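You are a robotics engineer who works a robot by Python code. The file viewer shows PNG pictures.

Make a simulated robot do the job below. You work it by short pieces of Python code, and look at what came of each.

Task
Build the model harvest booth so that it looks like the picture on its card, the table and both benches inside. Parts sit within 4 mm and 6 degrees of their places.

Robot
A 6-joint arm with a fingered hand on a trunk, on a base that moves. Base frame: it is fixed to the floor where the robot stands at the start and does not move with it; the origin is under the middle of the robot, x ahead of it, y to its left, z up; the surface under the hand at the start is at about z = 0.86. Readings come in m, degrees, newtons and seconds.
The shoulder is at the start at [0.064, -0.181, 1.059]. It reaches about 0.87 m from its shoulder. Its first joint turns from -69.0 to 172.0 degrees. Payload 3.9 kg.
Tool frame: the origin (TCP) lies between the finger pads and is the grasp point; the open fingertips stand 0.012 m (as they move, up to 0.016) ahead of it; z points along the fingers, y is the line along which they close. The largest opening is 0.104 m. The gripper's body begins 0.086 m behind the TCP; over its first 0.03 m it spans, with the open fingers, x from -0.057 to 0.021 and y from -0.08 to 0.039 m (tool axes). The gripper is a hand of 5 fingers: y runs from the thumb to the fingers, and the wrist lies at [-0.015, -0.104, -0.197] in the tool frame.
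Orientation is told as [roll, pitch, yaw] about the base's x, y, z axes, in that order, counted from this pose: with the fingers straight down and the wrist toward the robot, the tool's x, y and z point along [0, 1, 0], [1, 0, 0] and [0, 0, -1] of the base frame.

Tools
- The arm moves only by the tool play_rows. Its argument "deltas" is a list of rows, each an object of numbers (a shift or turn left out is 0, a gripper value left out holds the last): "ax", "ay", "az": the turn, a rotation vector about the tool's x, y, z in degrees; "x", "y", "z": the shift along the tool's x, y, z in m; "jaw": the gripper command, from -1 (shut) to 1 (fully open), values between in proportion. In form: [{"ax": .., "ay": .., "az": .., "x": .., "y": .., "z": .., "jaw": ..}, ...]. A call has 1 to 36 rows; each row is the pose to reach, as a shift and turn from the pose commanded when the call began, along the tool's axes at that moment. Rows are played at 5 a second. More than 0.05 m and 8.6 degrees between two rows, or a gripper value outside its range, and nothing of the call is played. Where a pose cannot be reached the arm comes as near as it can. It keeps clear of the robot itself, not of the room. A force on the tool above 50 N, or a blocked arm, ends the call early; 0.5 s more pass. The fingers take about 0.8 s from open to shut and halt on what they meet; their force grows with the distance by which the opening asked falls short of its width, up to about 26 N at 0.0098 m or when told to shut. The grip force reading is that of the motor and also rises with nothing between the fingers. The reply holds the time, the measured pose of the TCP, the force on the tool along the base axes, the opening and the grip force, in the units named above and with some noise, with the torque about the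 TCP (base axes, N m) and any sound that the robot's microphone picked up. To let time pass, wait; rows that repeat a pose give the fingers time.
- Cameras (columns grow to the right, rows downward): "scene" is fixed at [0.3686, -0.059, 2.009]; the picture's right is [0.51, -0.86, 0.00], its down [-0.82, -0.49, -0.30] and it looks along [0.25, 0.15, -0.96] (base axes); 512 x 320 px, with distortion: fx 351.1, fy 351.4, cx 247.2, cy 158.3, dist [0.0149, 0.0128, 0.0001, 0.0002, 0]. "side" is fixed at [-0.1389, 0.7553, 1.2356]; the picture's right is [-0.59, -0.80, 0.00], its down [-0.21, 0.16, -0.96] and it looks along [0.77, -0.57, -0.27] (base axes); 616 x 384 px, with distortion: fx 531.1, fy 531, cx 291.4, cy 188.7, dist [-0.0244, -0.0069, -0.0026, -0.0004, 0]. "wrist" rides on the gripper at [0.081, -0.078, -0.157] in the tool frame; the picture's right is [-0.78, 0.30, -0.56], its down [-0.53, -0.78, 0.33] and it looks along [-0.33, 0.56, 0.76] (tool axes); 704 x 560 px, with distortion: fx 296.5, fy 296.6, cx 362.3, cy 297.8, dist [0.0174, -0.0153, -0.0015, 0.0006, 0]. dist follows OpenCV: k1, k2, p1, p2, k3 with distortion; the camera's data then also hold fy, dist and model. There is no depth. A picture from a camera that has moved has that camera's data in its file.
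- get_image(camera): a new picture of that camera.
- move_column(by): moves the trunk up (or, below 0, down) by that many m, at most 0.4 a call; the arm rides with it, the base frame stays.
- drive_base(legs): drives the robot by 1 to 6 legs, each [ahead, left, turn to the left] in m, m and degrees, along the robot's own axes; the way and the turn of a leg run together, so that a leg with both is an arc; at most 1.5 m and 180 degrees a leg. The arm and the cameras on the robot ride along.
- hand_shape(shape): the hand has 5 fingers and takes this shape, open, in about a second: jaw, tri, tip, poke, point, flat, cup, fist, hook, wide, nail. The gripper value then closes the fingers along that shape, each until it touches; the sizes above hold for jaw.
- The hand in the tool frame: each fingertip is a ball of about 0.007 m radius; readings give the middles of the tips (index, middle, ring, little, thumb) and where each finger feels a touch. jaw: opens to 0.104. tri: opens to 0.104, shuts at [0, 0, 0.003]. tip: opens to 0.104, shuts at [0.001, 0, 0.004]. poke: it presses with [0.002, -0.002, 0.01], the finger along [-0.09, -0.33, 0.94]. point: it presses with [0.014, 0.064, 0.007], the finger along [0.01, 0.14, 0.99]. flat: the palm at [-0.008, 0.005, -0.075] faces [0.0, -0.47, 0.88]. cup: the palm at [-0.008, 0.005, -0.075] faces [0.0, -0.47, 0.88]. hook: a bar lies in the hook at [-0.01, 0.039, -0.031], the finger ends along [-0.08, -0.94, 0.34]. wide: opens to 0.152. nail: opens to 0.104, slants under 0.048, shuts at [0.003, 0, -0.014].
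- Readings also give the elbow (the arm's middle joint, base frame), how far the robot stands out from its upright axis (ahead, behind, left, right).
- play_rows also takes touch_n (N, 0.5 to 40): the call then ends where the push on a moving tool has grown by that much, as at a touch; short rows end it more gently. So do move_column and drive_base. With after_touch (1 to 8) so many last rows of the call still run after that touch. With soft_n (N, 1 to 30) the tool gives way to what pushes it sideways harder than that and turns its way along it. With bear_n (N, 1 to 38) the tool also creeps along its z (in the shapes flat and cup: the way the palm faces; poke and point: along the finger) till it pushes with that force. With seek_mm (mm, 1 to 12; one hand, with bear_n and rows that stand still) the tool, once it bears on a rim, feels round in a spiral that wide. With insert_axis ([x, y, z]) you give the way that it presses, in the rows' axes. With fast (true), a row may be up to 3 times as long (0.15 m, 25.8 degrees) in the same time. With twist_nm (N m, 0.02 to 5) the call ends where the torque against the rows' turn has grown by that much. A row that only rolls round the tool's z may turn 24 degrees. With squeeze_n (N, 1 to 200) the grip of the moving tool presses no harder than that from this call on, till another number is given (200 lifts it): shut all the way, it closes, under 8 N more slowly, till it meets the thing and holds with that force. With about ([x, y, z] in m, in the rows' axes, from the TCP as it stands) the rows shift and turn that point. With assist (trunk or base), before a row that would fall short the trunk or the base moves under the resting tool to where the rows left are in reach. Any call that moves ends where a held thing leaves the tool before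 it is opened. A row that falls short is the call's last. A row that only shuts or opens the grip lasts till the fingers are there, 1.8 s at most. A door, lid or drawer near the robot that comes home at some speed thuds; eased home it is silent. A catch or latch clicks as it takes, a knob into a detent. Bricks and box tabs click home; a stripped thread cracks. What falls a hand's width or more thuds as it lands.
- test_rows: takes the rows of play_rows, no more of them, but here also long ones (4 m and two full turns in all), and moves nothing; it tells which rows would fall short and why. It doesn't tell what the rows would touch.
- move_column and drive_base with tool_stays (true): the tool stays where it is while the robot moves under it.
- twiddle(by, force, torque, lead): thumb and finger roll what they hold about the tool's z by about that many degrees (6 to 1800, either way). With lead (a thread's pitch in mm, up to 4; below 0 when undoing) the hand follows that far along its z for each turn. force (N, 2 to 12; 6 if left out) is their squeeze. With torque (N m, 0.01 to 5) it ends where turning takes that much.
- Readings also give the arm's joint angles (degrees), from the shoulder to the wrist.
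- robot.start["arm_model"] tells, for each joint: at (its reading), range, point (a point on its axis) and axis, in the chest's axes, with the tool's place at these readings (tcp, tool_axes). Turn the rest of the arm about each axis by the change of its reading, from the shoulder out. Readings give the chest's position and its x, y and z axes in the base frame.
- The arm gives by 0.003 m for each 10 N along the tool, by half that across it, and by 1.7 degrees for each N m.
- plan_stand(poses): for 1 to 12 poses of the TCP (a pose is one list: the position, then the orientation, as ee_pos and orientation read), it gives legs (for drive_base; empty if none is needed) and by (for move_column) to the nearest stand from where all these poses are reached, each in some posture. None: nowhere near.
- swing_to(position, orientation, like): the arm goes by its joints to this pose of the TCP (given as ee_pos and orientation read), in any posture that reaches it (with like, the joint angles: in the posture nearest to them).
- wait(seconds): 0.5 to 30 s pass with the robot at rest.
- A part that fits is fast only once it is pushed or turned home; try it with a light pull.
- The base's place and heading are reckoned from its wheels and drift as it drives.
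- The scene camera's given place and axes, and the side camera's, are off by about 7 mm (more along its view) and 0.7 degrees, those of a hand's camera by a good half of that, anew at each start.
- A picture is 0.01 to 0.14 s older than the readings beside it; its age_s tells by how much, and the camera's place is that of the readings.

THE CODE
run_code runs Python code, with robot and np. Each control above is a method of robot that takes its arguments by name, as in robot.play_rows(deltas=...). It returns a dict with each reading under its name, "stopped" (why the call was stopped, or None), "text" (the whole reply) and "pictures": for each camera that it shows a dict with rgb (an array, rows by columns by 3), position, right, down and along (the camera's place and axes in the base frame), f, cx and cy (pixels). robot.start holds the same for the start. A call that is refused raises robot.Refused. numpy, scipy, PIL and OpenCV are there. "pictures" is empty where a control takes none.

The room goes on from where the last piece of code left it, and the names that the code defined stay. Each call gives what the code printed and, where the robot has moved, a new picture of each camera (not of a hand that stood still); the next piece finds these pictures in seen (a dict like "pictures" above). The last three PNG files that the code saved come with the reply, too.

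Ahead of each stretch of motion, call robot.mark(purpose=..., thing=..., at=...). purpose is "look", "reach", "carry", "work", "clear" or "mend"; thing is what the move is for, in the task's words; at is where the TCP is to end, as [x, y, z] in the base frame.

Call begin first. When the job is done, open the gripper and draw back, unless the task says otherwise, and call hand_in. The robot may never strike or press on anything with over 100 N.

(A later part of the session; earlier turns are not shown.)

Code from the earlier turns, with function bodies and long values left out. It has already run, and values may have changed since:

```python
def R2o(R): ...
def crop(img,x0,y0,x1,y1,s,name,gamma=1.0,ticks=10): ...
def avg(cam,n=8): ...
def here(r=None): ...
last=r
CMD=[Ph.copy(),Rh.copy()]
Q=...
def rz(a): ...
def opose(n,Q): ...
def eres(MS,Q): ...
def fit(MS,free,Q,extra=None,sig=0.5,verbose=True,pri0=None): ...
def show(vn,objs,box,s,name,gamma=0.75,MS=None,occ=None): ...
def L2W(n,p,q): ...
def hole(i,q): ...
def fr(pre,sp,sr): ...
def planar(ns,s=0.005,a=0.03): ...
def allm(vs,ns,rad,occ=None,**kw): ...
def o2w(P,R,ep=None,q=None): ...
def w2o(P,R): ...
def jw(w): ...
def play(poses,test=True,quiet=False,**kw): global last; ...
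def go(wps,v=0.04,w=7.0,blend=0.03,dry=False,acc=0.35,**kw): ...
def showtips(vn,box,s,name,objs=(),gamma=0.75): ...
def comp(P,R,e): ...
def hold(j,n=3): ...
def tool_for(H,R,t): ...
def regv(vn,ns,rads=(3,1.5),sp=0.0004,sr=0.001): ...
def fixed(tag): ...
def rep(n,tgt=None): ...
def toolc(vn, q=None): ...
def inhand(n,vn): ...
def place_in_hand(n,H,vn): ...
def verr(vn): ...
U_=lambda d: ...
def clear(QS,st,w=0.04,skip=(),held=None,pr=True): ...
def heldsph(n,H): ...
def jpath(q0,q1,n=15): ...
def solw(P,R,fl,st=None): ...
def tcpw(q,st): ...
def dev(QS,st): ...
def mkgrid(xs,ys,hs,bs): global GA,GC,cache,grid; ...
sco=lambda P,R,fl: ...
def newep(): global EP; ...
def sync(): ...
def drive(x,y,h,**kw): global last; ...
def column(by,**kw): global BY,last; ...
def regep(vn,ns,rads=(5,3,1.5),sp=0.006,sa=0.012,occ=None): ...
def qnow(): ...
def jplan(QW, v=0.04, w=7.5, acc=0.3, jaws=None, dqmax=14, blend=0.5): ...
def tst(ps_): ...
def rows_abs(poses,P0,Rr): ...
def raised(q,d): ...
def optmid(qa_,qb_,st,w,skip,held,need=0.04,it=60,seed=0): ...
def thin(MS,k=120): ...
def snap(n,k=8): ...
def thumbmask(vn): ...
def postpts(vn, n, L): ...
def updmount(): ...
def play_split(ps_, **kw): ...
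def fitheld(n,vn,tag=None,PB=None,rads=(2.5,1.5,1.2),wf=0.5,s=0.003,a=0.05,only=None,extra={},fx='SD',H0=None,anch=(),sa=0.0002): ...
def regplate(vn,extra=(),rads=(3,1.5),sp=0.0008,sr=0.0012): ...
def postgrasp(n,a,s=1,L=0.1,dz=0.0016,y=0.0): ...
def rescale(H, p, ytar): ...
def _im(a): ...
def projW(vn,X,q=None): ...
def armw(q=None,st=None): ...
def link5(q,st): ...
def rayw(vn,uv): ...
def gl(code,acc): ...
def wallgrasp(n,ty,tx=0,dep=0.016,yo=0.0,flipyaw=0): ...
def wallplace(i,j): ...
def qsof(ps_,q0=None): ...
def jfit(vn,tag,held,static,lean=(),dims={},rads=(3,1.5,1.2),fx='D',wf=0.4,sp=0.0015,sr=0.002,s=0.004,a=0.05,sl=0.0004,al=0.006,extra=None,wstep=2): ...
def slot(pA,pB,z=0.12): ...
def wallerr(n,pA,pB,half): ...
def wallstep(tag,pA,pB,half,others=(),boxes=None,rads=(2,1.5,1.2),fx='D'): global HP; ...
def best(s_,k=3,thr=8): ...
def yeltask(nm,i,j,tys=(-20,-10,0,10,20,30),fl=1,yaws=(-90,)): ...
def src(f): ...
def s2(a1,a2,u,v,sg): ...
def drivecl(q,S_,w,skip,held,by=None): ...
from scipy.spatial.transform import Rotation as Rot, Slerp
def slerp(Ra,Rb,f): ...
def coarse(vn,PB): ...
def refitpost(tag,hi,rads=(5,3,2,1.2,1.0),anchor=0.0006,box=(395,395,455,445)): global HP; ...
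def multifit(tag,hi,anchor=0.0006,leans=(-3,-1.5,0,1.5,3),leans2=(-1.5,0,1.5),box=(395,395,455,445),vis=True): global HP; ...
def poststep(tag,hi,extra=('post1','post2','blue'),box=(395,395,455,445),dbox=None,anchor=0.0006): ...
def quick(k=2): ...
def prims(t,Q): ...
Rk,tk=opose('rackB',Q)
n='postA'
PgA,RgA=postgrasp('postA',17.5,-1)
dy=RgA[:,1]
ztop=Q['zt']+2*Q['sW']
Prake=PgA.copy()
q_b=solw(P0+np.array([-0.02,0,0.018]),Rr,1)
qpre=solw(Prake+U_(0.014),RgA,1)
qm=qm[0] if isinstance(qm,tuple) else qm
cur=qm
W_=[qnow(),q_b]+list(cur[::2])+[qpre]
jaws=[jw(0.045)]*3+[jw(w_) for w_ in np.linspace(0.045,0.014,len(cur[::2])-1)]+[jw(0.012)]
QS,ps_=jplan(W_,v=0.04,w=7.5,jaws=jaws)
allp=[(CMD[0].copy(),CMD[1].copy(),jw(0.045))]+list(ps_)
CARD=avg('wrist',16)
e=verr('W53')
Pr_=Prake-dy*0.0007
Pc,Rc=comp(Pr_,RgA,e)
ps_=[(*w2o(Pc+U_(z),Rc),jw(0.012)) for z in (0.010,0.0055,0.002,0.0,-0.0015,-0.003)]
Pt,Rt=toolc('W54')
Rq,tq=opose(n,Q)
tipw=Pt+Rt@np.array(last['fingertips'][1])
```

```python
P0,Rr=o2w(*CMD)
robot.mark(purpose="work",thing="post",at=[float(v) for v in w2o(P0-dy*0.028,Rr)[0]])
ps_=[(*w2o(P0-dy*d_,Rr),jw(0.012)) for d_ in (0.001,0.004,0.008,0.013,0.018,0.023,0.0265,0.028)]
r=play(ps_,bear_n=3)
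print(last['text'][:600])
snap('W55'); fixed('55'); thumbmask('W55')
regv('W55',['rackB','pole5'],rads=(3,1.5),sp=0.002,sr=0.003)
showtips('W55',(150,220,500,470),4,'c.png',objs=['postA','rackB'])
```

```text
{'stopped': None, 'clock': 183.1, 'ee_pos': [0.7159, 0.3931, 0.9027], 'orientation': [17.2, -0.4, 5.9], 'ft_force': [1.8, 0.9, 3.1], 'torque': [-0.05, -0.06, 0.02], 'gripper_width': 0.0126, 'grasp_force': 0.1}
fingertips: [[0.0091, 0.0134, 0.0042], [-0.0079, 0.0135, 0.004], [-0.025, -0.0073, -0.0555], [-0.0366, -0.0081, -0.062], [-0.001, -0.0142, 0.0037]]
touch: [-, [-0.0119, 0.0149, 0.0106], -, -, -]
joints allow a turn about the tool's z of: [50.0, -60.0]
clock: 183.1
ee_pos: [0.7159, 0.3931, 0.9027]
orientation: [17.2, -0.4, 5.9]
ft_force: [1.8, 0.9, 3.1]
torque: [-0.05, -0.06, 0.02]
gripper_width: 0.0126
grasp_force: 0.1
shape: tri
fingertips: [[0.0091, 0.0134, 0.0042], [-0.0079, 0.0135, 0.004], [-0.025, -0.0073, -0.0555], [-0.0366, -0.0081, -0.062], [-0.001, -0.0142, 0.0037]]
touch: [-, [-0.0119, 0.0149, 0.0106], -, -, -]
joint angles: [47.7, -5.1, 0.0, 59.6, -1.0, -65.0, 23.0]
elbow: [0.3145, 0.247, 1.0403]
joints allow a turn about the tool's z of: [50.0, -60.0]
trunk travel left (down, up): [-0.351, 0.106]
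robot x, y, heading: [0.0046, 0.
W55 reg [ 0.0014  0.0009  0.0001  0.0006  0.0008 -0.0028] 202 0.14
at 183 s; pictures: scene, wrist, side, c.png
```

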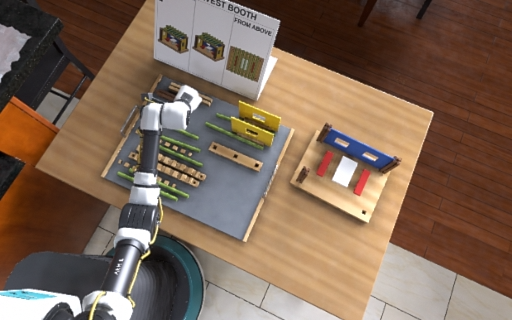

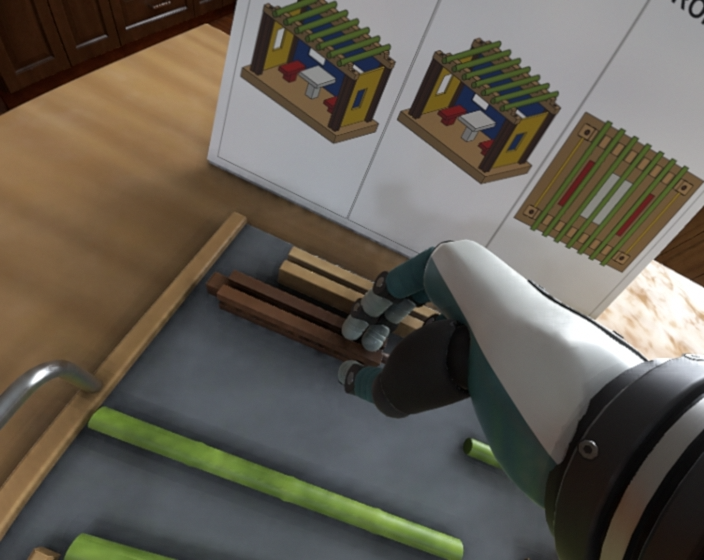

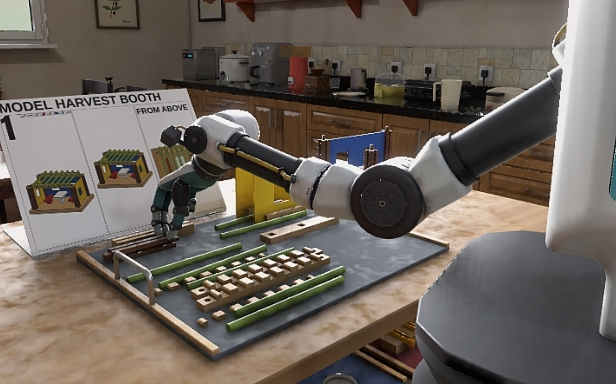

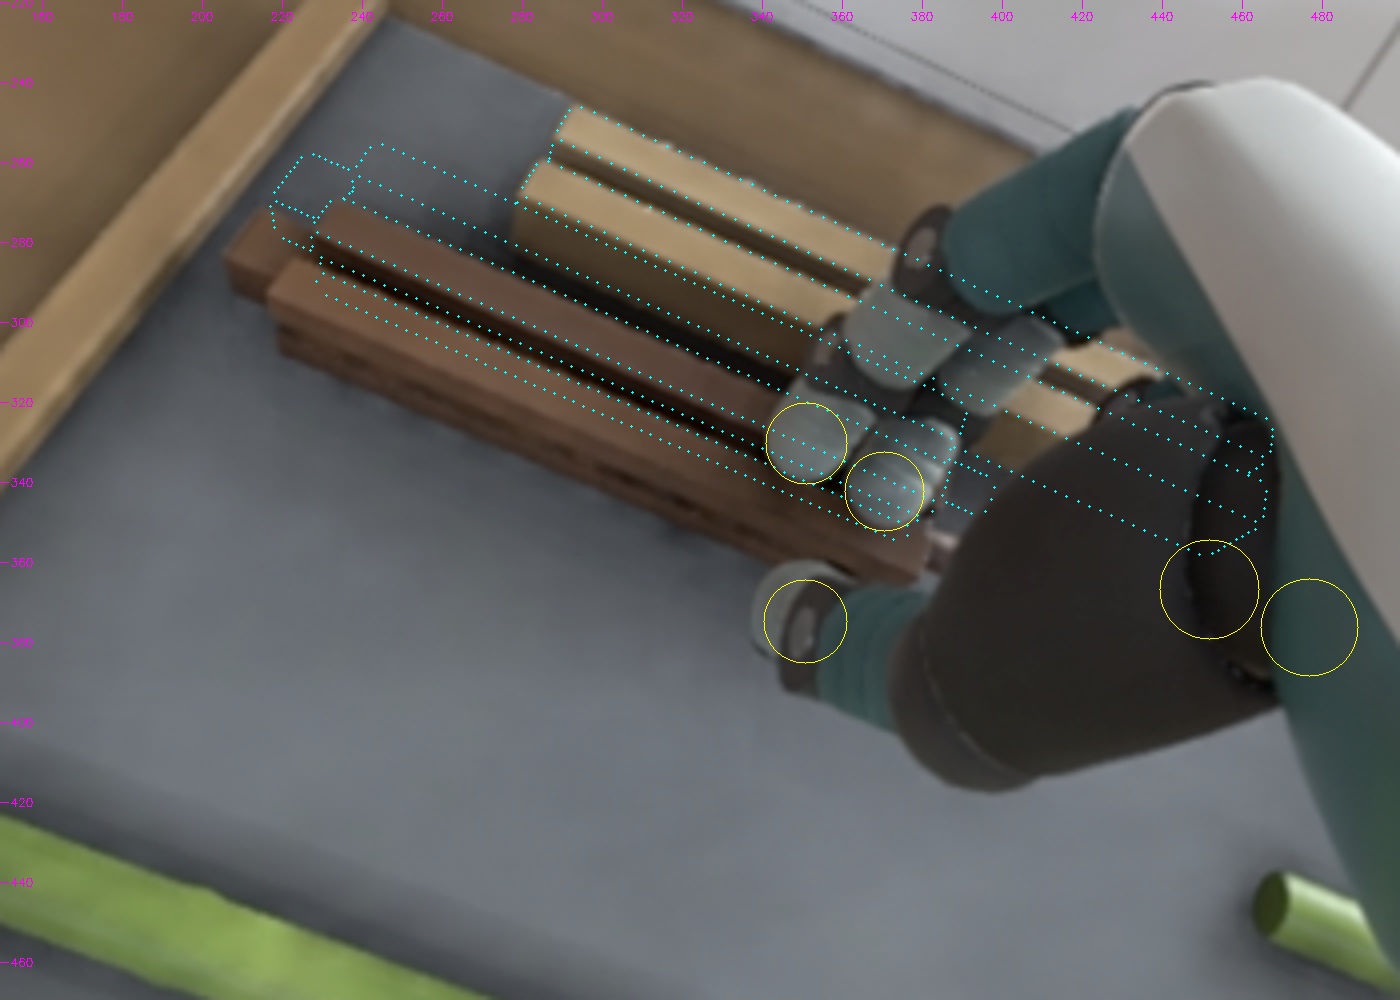

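```python
Q['postA.x']-=0.0185*dy[0]; Q['postA.y']-=0.0185*dy[1]
for rad in (4,2.5,1.5,1.2):
    M_=allm(['W55'],[n,'rackB','pole5'],rad,step=2)
    fit(M_,{**planar([n],0.005,0.05),**fr('W55:',0.002,0.003)},Q,verbose=False)
print('  '.join('%s/%s:%d/%.2f'%(m['v'],m['o'],len(m['w']),np.median(np.abs(e_))) for m,e_ in zip(M_,eres(M_,Q))))
rep(n)
for L_ in (0,0.06,0.1,0.12): print(L_,Rk.T@(L2W('postA',(0,0,L_),Q)-tk))
Pt,Rt=toolc('W55'); print(Rk.T@(Pt-tk))
showtips('W55',(150,220,500,470),4,'c.png',objs=['postA','rackB'])
PgA,RgA=postgrasp('postA',17.5,-1)
print(clear([solw(PgA,RgA,1)],here(),0.026,skip=(n,)))
```

```text
W55/postA:120/0.25  W55/rackB:131/0.12  W55/pole5:121/0.21
postA [0.7093 0.5012 0.8787] [ 95.62 -90.     0.  ]
0 [-0.0458  0.105   0.0109]
0.06 [-0.0463  0.045   0.0109]
0.1 [-0.0467  0.005   0.0109]
0.12 [-0.0469 -0.0149  0.0109]
[-0.0554  0.0046  0.0349]
  clear {'thumb': (0.008, 'tray', 0), 'fing': (-0.004, 'rackB', 0), 'ring': (0.006, 'rackB', 0)}
{'thumb': (0.008, 'tray', 0), 'fing': (-0.004, 'rackB', 0), 'ring': (0.006, 'rackB', 0), 'palm': (0.054, 'rackB', 0), 'cam': (0.144, 'handleL', 0), 'elbow': (0.123, 'tabletop', 0), 'forearm': (0.127, 'beam2', 0), 'wrist': (0.1, 'pole5', 0)}
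at 183 s; pictures: c.png
```

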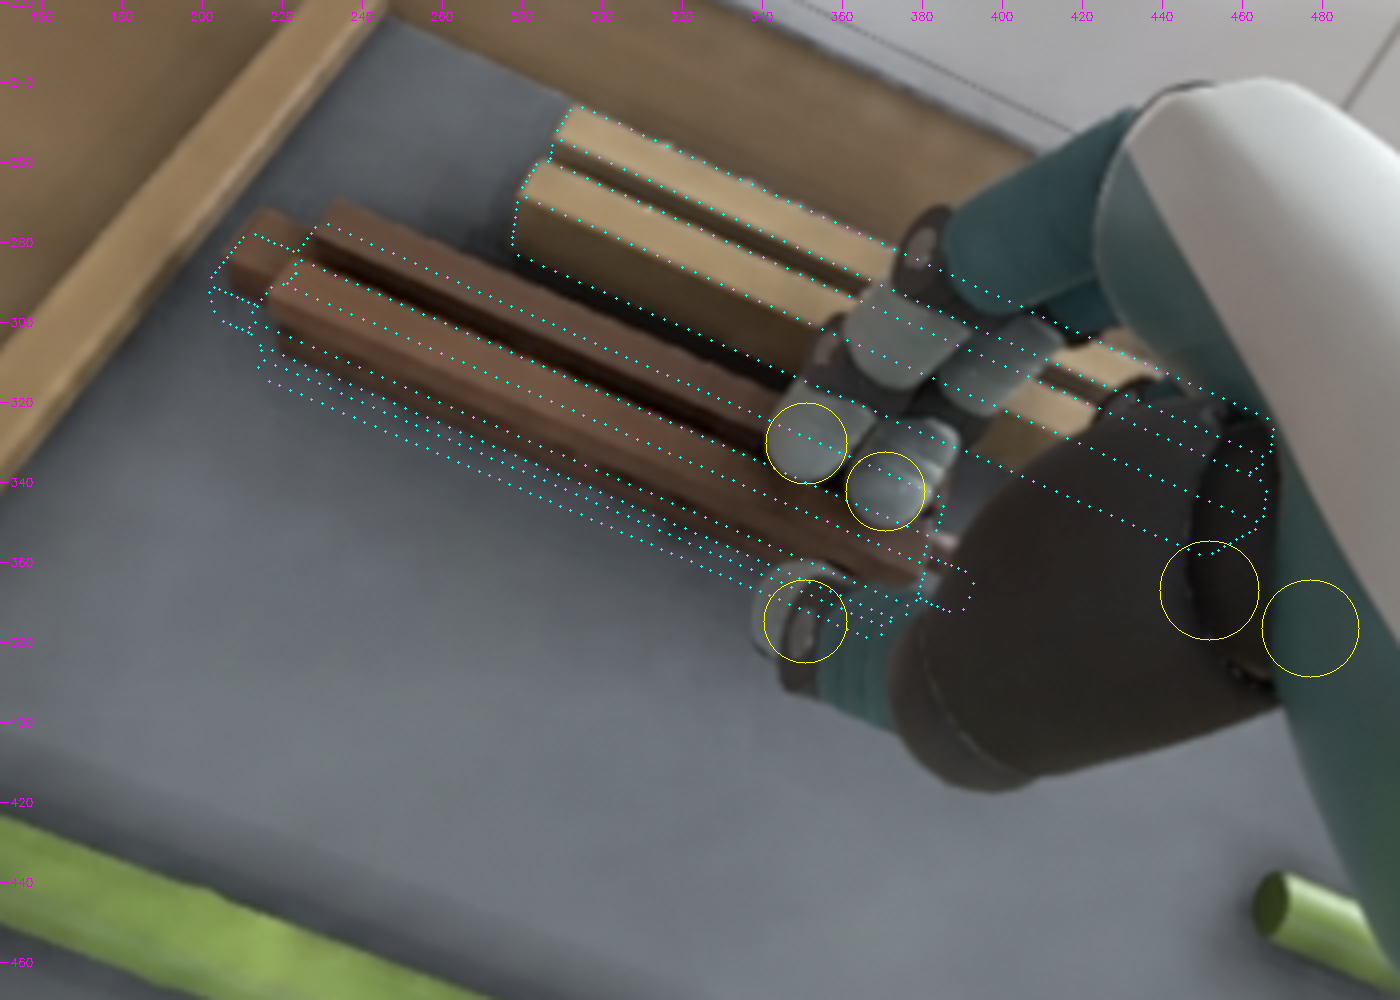

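```python
Q['postA.x']+=0.006*dy[0]; Q['postA.y']+=0.006*dy[1]
for rad in (2.5,1.5,1.2):
    M_=allm(['W55'],[n,'rackB','pole5'],rad,step=2)
    fit(M_,{**planar([n],0.005,0.05),**fr('W55:',0.002,0.003)},Q,verbose=False)
print('  '.join('%s/%s:%d/%.2f'%(m['v'],m['o'],len(m['w']),np.median(np.abs(e_))) for m,e_ in zip(M_,eres(M_,Q))))
rep(n)
for L_ in (0,0.06,0.1,0.12): print(L_,Rk.T@(L2W('postA',(0,0,L_),Q)-tk))
Pt,Rt=toolc('W55'); print(Rk.T@(Pt-tk), Rk.T@(Pt+Rt@np.array(last['fingertips'][1])-tk))
showtips('W55',(150,220,500,470),4,'c.png',objs=['postA','rackB'])
```

```text
W55/postA:318/0.17  W55/rackB:131/0.15  W55/pole5:121/0.22
postA [0.7147 0.5018 0.8787] [ 95.65 -90.     0.  ]
0 [-0.0404  0.1051  0.0109]
0.06 [-0.0409  0.0451  0.0109]
0.1 [-0.0412  0.0051  0.0109]
0.12 [-0.0414 -0.0149  0.0109]
[-0.0554  0.0046  0.0347] [-0.0419 -0.0017  0.0286]
at 183 s; pictures: c.png
```

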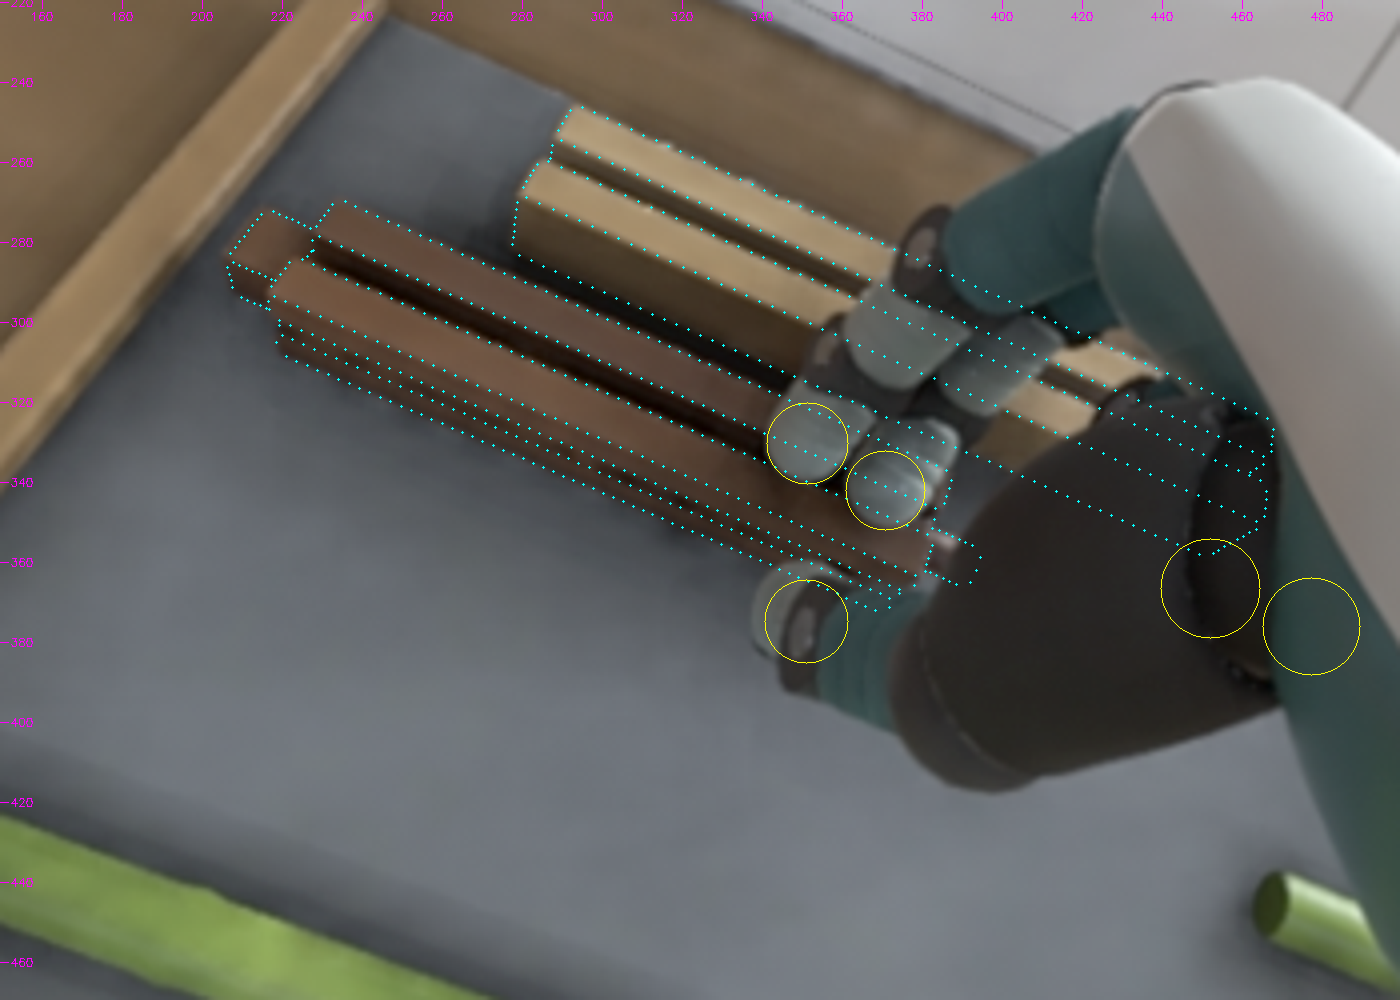

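```python
P0,Rr=o2w(*CMD)
robot.mark(purpose="work",thing="post",at=[float(v) for v in w2o(P0-dy*0.0145,Rr)[0]])
ps_=[(*w2o(P0-dy*d_,Rr),jw(0.012)) for d_ in (0.002,0.006,0.010,0.013,0.0145)]
r=play(ps_,bear_n=3)
snap('W56'); thumbmask('W56')
regv('W56',['rackB','pole5'],rads=(3,1.5),sp=0.002,sr=0.003)
def fitlying(vn,n,others,shifts,dirv):
    x0,y0,a0=[Q[n+'.'+k] for k in 'xya']; out=[]
    for s_ in shifts:
        Q[n+'.x']=x0+s_*dirv[0]; Q[n+'.y']=y0+s_*dirv[1]; Q[n+'.a']=a0
        for rad in (2.5,1.5):
            M_=allm([vn],[n],rad,step=2); fit(M_,planar([n],0.005,0.05),Q,verbose=False)
        M_=allm([vn],[n],1.0,step=2)
        e_=np.concatenate(eres(M_,Q)); w_=np.concatenate([m['w'] for m in M_])
        out.append((float((w_*np.exp(-e_**2/0.32)).sum()),[Q[n+'.'+k] for k in 'xya']))
    out.sort(key=lambda x:-x[0]); print([round(o_[0]) for o_ in out])
    for k,v in zip('xya',out[0][1]): Q[n+'.'+k]=v
    for rad in (1.5,1.2):
        M_=allm([vn],[n]+others,rad,step=2); fit(M_,{**planar([n],0.003,0.02),**fr(vn+':',0.002,0.003)},Q,verbose=False)
    rep(n)
fitlying('W56',n,['rackB','pole5'],(-0.003,-0.006,-0.009,-0.012,-0.015),dy)
for L_ in (0,0.06,0.1,0.12): print(L_,Rk.T@(L2W('postA',(0,0,L_),Q)-tk))
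Pt,Rt=toolc('W56'); print(Rk.T@(Pt-tk), Rk.T@(Pt+Rt@np.array(last['fingertips'][1])-tk))
showtips('W56',(150,200,500,450),4,'c.png',objs=['postA','rackB'])
PgA,RgA=postgrasp('postA',17.5,-1)
cl=clear([solw(PgA,RgA,1)],here(),0.026,skip=(n,))
```

```text
{'stopped': None, 'clock': 184.5, 'ee_pos': [0.7012, 0.3901, 0.9031], 'orientation': [17.2, -0.3, 5.9], 'ft_force': [1.0, -0.8, 1.4], 'torque': [-0.06, -0.01, -0.01], 'gripper_width': 0.0123, 'grasp_force': 0.1}
fingertips: [[0.0091, 0.0134, 0.0042], [-0.0077, 0.0129, 0.0027], [-0.025, -0.0073, -0.0555], [-0.0366, -0.0081, -0.062], [-0.001, -0.0142, 0.0037]]
touch: [-, [-0.0098, 0.0142, 0.0101], -, -, -]
joints allow a turn about the tool's z of: [60.0, -70.0]
W56 reg [ 0.0014  0.0006 -0.0009  0.0005 -0.0006 -0.0013] 229 0.12
[168, 65, 45, 44, 36]
code155:21: UserWarning: Gimbal lock detected. Setting third angle to zero since it is not possible to uniquely determine all angles.
  fitlying('W56',n,['rackB','pole5'],(-0.003,-0.006,-0.009,-0.012,-0.015),dy)
postA [0.6993 0.5005 0.8787] [ 95.44 -90.     0.  ]
0 [-0.0559  0.1054  0.0109]
0.06 [-0.0566  0.0454  0.0109]
0.1 [-0.0571  0.0054  0.0109]
0.12 [-0.0573 -0.0146  0.0109]
[-0.0702  0.0048  0.0345] [-0.0573 -0.0017  0.0297]
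  clear {'thumb': (0.008, 'tray', 0), 'fing': (0.005, 'tray', 0), 'ring': (0.016, 'rackB', 0)}
at 185 s; pictures: scene, wrist, side, c.png
```

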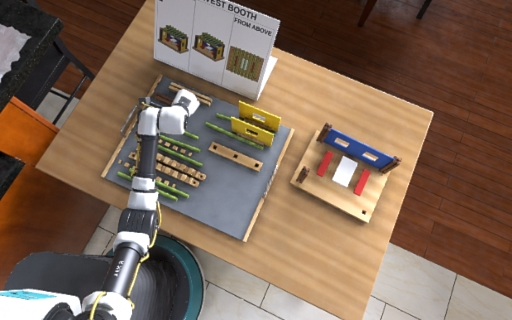

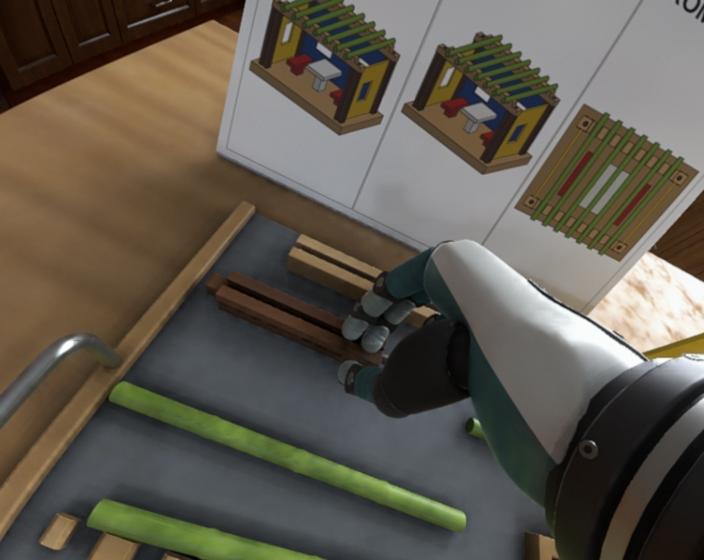

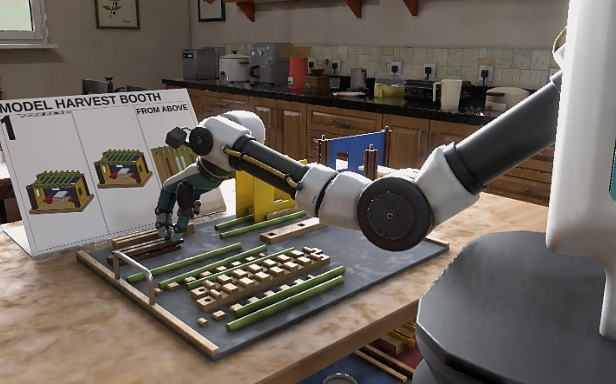

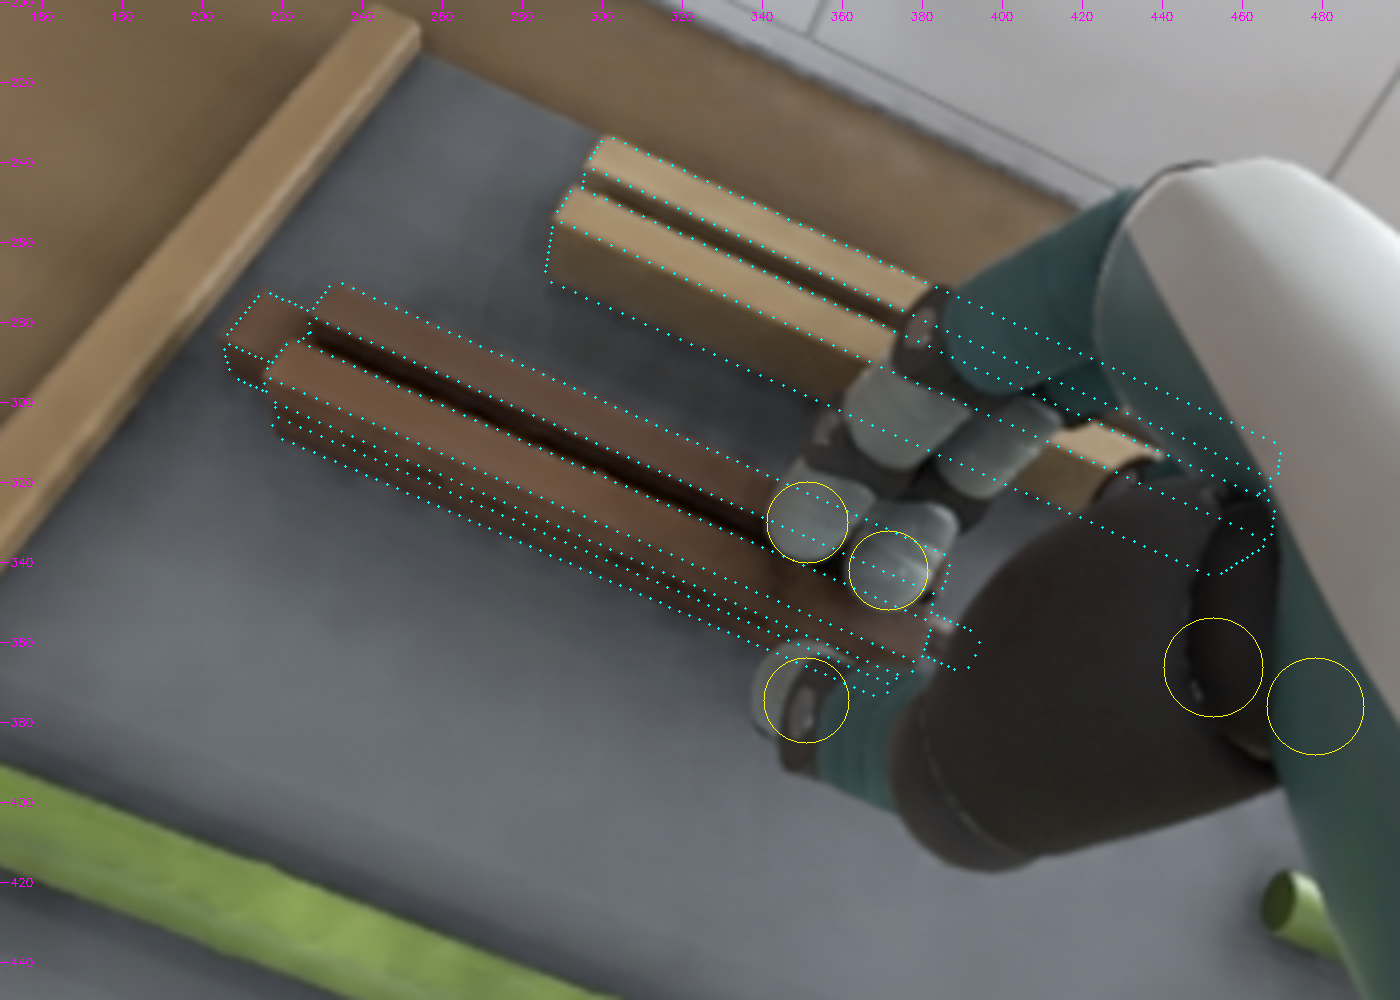

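```python
PgA,RgA=postgrasp('postA',17.5,-1,dz=0.0022)
e=verr('W56'); e=(np.array([e[0][0]-0.0004,e[0][1],min(e[0][2],0.0)]),e[1]); print(verr('W56')[0],e[0])
Pc,Rc=comp(PgA,RgA,e)
P0,Rr=o2w(*CMD)
robot.mark(purpose="reach",thing="post",at=[float(v) for v in w2o(Pc,Rc)[0]])
zt_=P0[2]+0.006
wp=[(np.r_[P0[:2],zt_-0.002],Rr,0.012),(np.r_[(P0[:2]*0.7+Pc[:2]*0.3),zt_],Rr,0.02),(np.r_[(P0[:2]*0.25+Pc[:2]*0.75),zt_],Rc,0.03),(np.r_[Pc[:2],zt_-0.002],Rc,0.03),(np.r_[Pc[:2],zt_-0.006],Rc,0.03)]
r=play([(*w2o(p_,R_),jw(w_)) for p_,R_,w_ in wp])
snap('W57'); thumbmask('W57')
regv('W57',['rackB','pole5','postA'],rads=(3,1.5),sp=0.002,sr=0.003)
print(verr('W57')[0],toolc('W57')[0]-PgA)
showtips('W57',(150,200,500,450),4,'c.png',objs=['postA','rackB'])
```

```text
[0.0022 0.0011 0.0004] [0.0018 0.0011 0.    ]
{'stopped': None, 'clock': 185.9, 'ee_pos': [0.7154, 0.3926, 0.9016], 'orientation': [17.6, 0.8, 5.2], 'ft_force': [0.1, 1.3, 0.7], 'torque': [0.0, 0.02, -0.01], 'gripper_width': 0.0284, 'grasp_force': 0.2}
fingertips: [[0.009, 0.0224, 0.0037], [-0.0089, 0.022, 0.0042], [-0.025, -0.0073, -0.0555], [-0.0366, -0.0081, -0.062], [-0.0001, -0.0234, 0.0028]]
joints allow a turn about the tool's z of: [50.0, -60.0]
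W57 reg [ 0.0002  0.0008 -0.0011  0.0015 -0.0033 -0.0012] 461 0.18
[ 0.0025  0.0019 -0.0001] [0.0006 0.0008 0.0178]
at 186 s; pictures: scene, wrist, side, c.png
```

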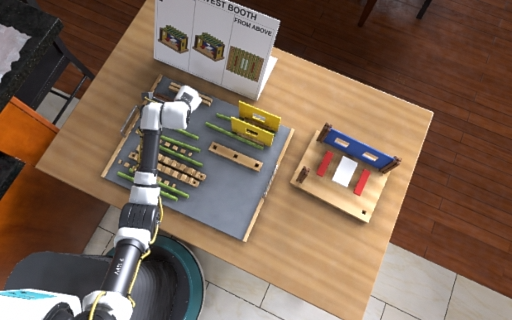

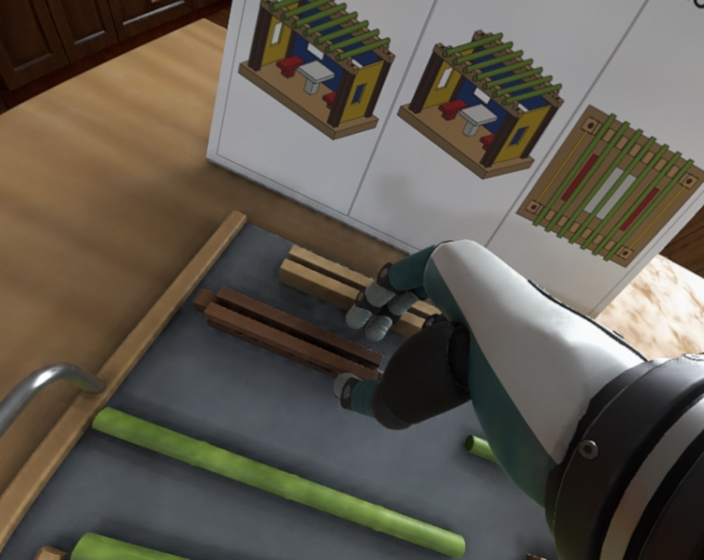

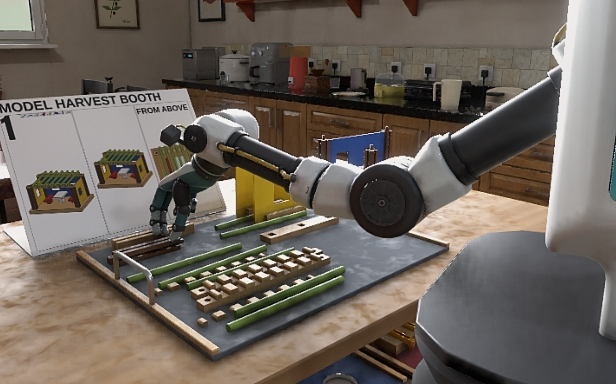

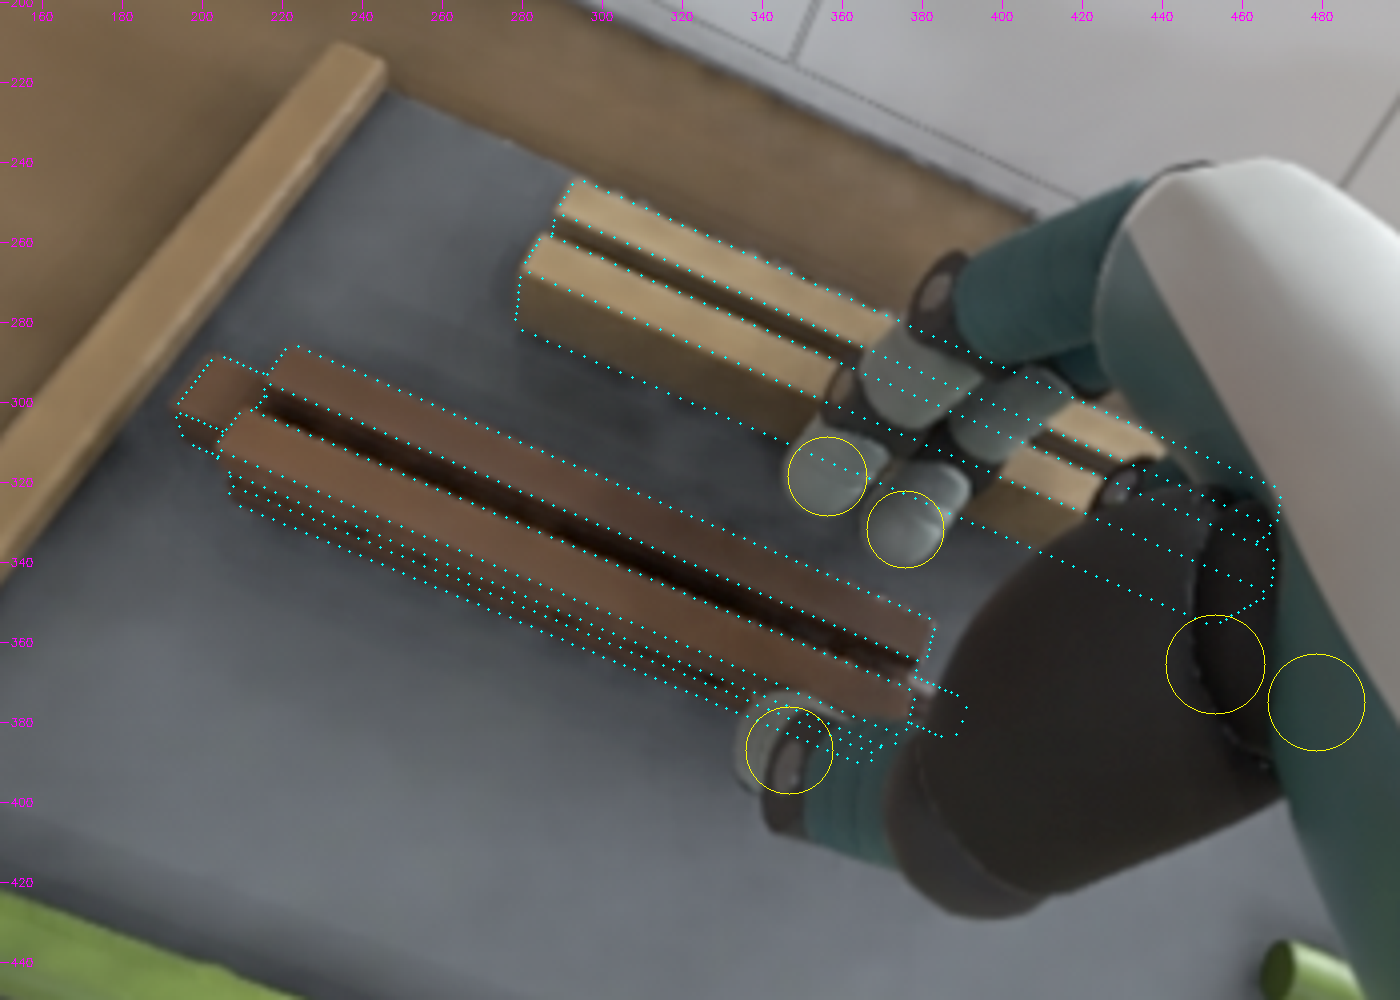

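```python
e=verr('W57')
Pc,Rc=comp(PgA,RgA,e)
ps_=go([(Pc+U_(0.011),Rc,jw(0.03)),(Pc,Rc,jw(0.03))],v=0.005,dry=True,blend=0.003)
r=play(ps_,touch_n=3)
if last['stopped'] is None:
    r=play(hold(-1,1),squeeze_n=11)
snap('W58'); fixed('58')
thumbmask('W58')
regv('W58',['rackB','pole5'],sp=0.0015,sr=0.003)
print(toolc('W58')[0],PgA)
H0_=inhand(n,'W58')
HP=fitheld(n,'W58',None,H0=H0_,anch=[((0,0,0.1),0.0006)],rads=(2.5,1.5,1.0),s=0.001,a=0.03)
print(H0_,HP)
show('W58',['postA','rackB'],(160,220,450,420),5,'a.png')
```

```text
rows 6 margin 11 slack 0.051 elbow z 1.036 max dq 1 err 0.0000 end q [ 47.  -5.   0.  57.  -1. -62.  24.]
{'stopped': None, 'clock': 187.4, 'ee_pos': [0.7143, 0.3903, 0.8836], 'orientation': [17.4, 0.0, 4.8], 'ft_force': [-0.7, 0.1, 0.2], 'torque': [-0.01, 0.01, -0.03], 'gripper_width': 0.0284, 'grasp_force': 0.1}
fingertips: [[0.009, 0.0224, 0.0037], [-0.0089, 0.022, 0.0042], [-0.025, -0.0073, -0.0555], [-0.0366, -0.0081, -0.062], [-0.0001, -0.0234, 0.0028]]
touch: [-, [-0.0092, 0.0455, -0.0069], -, -, -]
joints allow a turn about the tool's z of: [50.0, -60.0]
{'stopped': None, 'clock': 188.8, 'ee_pos': [0.7145, 0.3902, 0.8839], 'orientation': [17.4, -0.1, 4.8], 'ft_force': [-0.4, 0.4, 0.5], 'torque': [0.01, 0.04, -0.04], 'gripper_width': 0.0172, 'grasp_force': 11.1}
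mean force: [0.05, 0.05, 0.21]
fingertips: [[0.0093, 0.0162, 0.0044], [-0.0087, 0.0157, 0.0041], [-0.0249, -0.0071, -0.0601], [-0.0362, -0.0069, -0.0657], [0.0005, -0.0164, 0.0025]]
touch: [[0.0085, 0.0113, 0.004], [-0.0091, 0.0114, 0.004], -, -, [0.0001, -0.0108, 0.002]]
joints allow a turn about the tool's z of: [50.0, -60.0]
W58 reg [ 0.0003  0.0013  0.0004 -0.0006  0.0016 -0.0011] 231 0.15
[0.7092 0.3991 0.8846] [0.7089 0.3999 0.884 ]
W58:192/0.14 sd [0.0003 0.0003 0.0008 0.0033 0.0091 0.0055]
postA [0.6996 0.5013 0.8793] [ -96.84  -85.06 -168.36]
(array([[ 0.2971, -0.0046, -0.9548],
       [-0.0035, -1.    ,  0.0038],
       [-0.9548,  0.0022, -0.2972]]), array([ 0.0955, -0.0006,  0.0359])) (array([[ 0.2868, -0.019 , -0.9578],
       [-0.089 , -0.996 , -0.0069],
       [-0.9539,  0.0873, -0.2873]]), array([ 0.0964, -0.0002,  0.0356]))
at 189 s; pictures: scene, wrist, side, a.png
```

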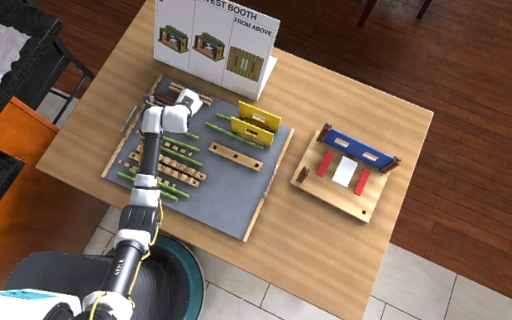

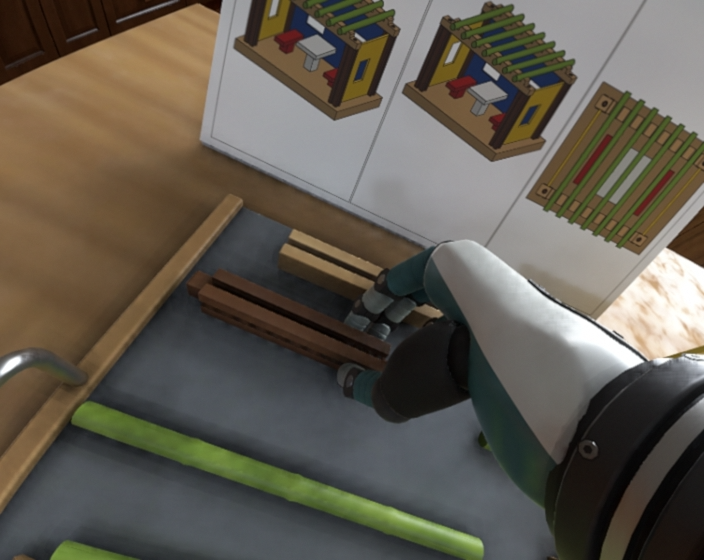

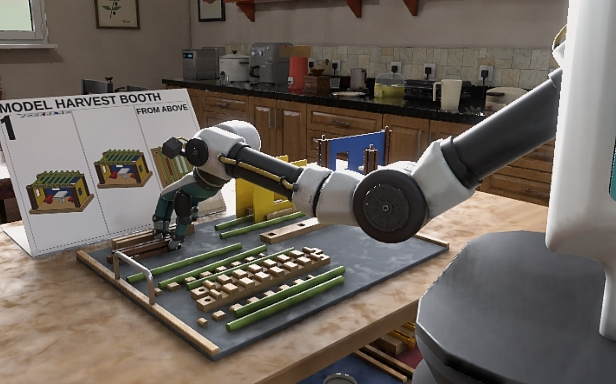

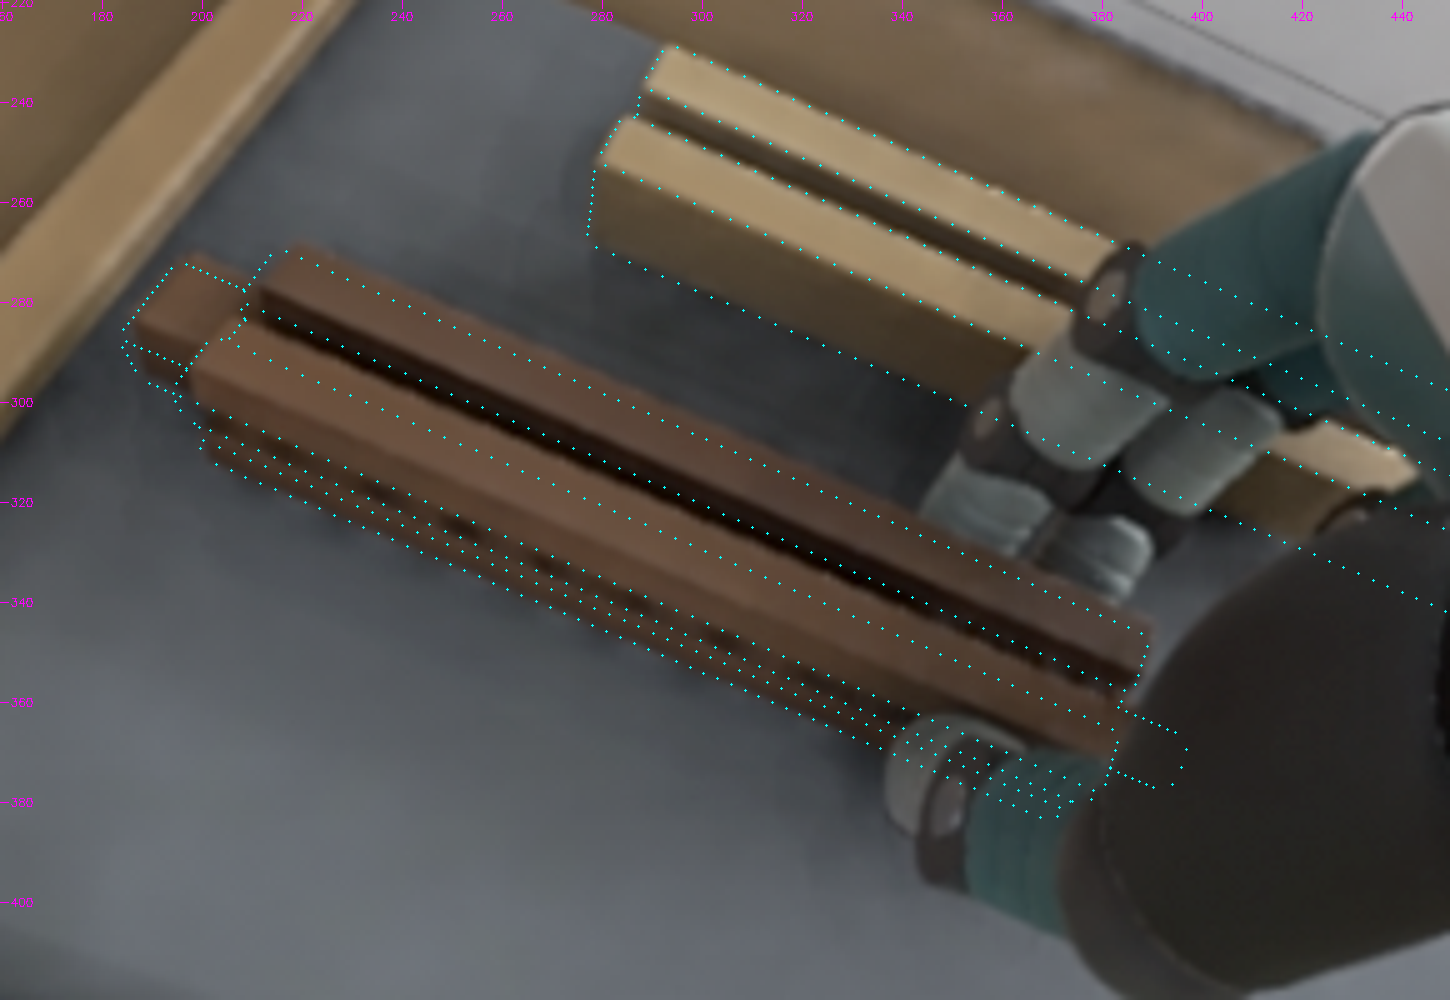

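```python
import io,contextlib
def mfit(n,vn,Hs,piv=(0,0,0.1),anchor=0.0006,starts=None,a=0.08,pr=True,tag=None,fx='D'):
    out=[]
    if starts is None: starts=[((0,0,0),(0,0,0))]+[((ax*s_),(0,0,0)) for ax in np.eye(3) for s_ in (-3,-1.5,1.5,3)]+[((0,0,0),(0,s_,0)) for s_ in (-0.0015,0.0015)]
    for rv_,dt in starts:
        Rd=Rot.from_rotvec(np.radians(rv_)).as_matrix(); pv=Hs[1]+Hs[0]@np.array(piv)
        H1=(Rd@Hs[0],pv+Rd@(Hs[1]-pv)+np.array(dt))
        place_in_hand(n,H1,vn)
        with contextlib.redirect_stdout(io.StringIO()):
            H_=fitheld(n,vn,None,H0=Hs,anch=[(piv,anchor)],rads=(1.5,1.2),a=a)
        M_=allm([vn],[n],1.0,step=2); e_=np.concatenate(eres(M_,Q)); w_=np.concatenate([m['w'] for m in M_])
        out.append((float((w_*np.exp(-e_**2/0.32)).sum()),H_))
    out.sort(key=lambda x:-x[0])
    if pr: print('  scores',[round(o_[0]) for o_ in out[:6]])
    place_in_hand(n,out[0][1],vn)
    H_=fitheld(n,vn,tag,H0=Hs,anch=[(piv,anchor)],rads=(1.2,1.0),a=a,fx=fx)
    if pr: print('  change deg',np.round(np.degrees(Rot.from_matrix(H_[0]@Hs[0].T).as_rotvec()),2),'piv',np.round((H_[1]+H_[0]@np.array(piv))*1000,1))
    return H_
HP=mfit(n,'W58',H0_,anchor=0.001)
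show('W58',['postA','rackB'],(160,220,450,420),5,'a.png')
hs_=heldsph(n,HP)
for k in range(4):
    Rpo=rz(Q['plate.a']+k*np.pi/2); Pp,Rp=tool_for(HP,Rpo,hole(3,Q))
    if Rp[1,2]<-0.8: break
print(k,Pp,R2o(Rp))
P0,Rr=o2w(*CMD)
q_l=solw(P0+U_(0.022),Rr,1); q_l2=solw(P0+U_(0.09)+np.array([-0.025,-0.015,0]),Rr,1)
q1_=solw(Pp+U_(0.075)+np.array([-0.012,0.01,0]),Rp,1); q2_=solw(Pp+U_(0.022),Rp,1)
print(q_l2,q1_)
cur=optmid(q_l2,q1_,here(),0.02,(n,),hs_,need=0.04,it=120)
QS,ps_=jplan([q_l]+list(cur[::2])+[q2_],v=0.04,w=7.0,jaws=[-1]*9)
cl=clear(QS,here(),0.02,skip=(n,),held=hs_)
for p_,q in zip(ps_,QS): print(np.round(o2w(p_[0],p_[1])[0],3),np.round(R2o(p_[1])),np.round(q).astype(int),clear([q],here(),0.02,skip=(n,),held=hs_,pr=False)['held'][:2])
```

```text
scores [197, 196, 196, 193, 193, 171]
W58:348/0.14 sd [0.0003 0.0003 0.0007 0.0044 0.0101 0.0047]
postA [0.7002 0.4999 0.8812] [ 97.35 -84.74  -2.39]
  change deg [4.84 0.68 2.01] piv [-0.2 -0.3  4.8]
1 [ 0.6946 -0.3067  0.9806] [-73.3872   0.2942   6.8844]
[ 46.3207  -5.2432   0.      75.8211  -1.5102 -80.1209  23.7214] [ 18.1635  55.0252   0.      67.0424 -18.021  -49.7306  -5.2697]
  mid [ 50.  33.   0.  79.   3. -78.  -4.] [ 0.81   0.045 18.971]
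  clear {'fing': (0.033, 'rackB', 0), 'held': (0.005, 'plate', 24)}
[0.704 0.396 0.917] [17. -0.  5.] [ 48  -5   0  62  -1 -68  24] (0.033, 'tray')
[0.697 0.392 0.939] [17. -0.  5.] [ 47  -5   0  67  -1 -72  24] (0.049, 'handleL')
[0.692 0.376 0.968] [16. -1.  5.] [ 47  -4   0  73  -1 -78  23] (0.065, 'handleL')
[0.702 0.346 0.99 ] [14. -3.  5.] [ 48  -1   0  76   0 -80  20] (0.094, 'rackB')
[0.714 0.314 1.008] [11. -5.  6.] [ 49   2   0  77   1 -81  18] (0.077, 'yelN')
[0.726 0.282 1.025] [ 8. -7.  6.] [ 50   5   0  78   1 -82  15] (0.053, 'yelN')
[0.737 0.248 1.041] [ 5. -8.  6.] [ 51   9   0  78   2 -82  12] (0.046, 'yelN')
[0.745 0.213 1.055] [  1. -10.   7.] [ 51  12   0  78   3 -82   9] (0.053, 'yelN')
[0.752 0.178 1.068] [ -2. -11.   7.] [ 52  15   0  79   3 -82   7] (0.055, 'yelN')
[0.757 0.141 1.08 ] [ -6. -12.   7.] [ 52  19   0  79   4 -82   4] (0.051, 'yelN')
[0.76  0.104 1.089] [-10. -13.   7.] [ 52  22   0  79   4 -81   2] (0.047, 'yelF')
[0.761 0.066 1.096] [-14. -13.   6.] [ 51  25   0  79   4 -80   0] (0.048, 'yelF')
[0.76  0.028 1.102] [-18. -14.   6.] [ 51  29   0  79   3 -79  -2] (0.047, 'yelN')
[ 0.757 -0.01   1.105] [-23. -13.   5.] [ 49  32   0  78   2 -78  -4] (0.042, 'yelN')
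[ 0.753 -0.049  1.106] [-27. -13.   5.] [ 48  35   0  78   1 -76  -5] (0.047, 'yelN')
[ 0.747 -0.087  1.105] [-32. -13.   4.] [ 46  38   0  77   0 -74  -6] (0.067, 'postB')
[ 0.74  -0.124  1.102] [-38. -12.   4.] [ 43  41   0  76  -2 -71  -7] (0.044, 'postB')
[ 0.731 -0.162  1.098] [-44. -11.   3.] [ 40  44   0  75  -4 -68  -8] (0.037, 'postB')
[ 0.72  -0.198  1.091] [-50.  -9.   3.] [ 36  47   0  74  -6 -65  -8] (0.057, 'table')
[ 0.71  -0.23   1.083] [-57.  -7.   3.] [ 31  50   0  72  -9 -61  -7] (0.044, 'table')
[ 0.699 -0.258  1.073] [-63.  -5.   4.] [ 26  52   0  70 -12 -57  -7] (0.04, 'table')
[ 0.69  -0.282  1.06 ] [-69.  -2.   5.] [ 22  53   0  68 -16 -52  -6] (0.048, 'benchR')
[ 0.687 -0.303  1.036] [-73.  -0.   6.] [ 20  53   0  62 -22 -46  -3] (0.039, 'plate')
[ 0.692 -0.307  1.014] [-73.   0.   6.] [ 22  50   0  56 -27 -42  -1] (0.016, 'plate')
[ 0.695 -0.307  1.003] [-73.   0.   6.] [ 23  49   0  53 -29 -40   0] (0.005, 'plate')
at 189 s; pictures: a.png
```

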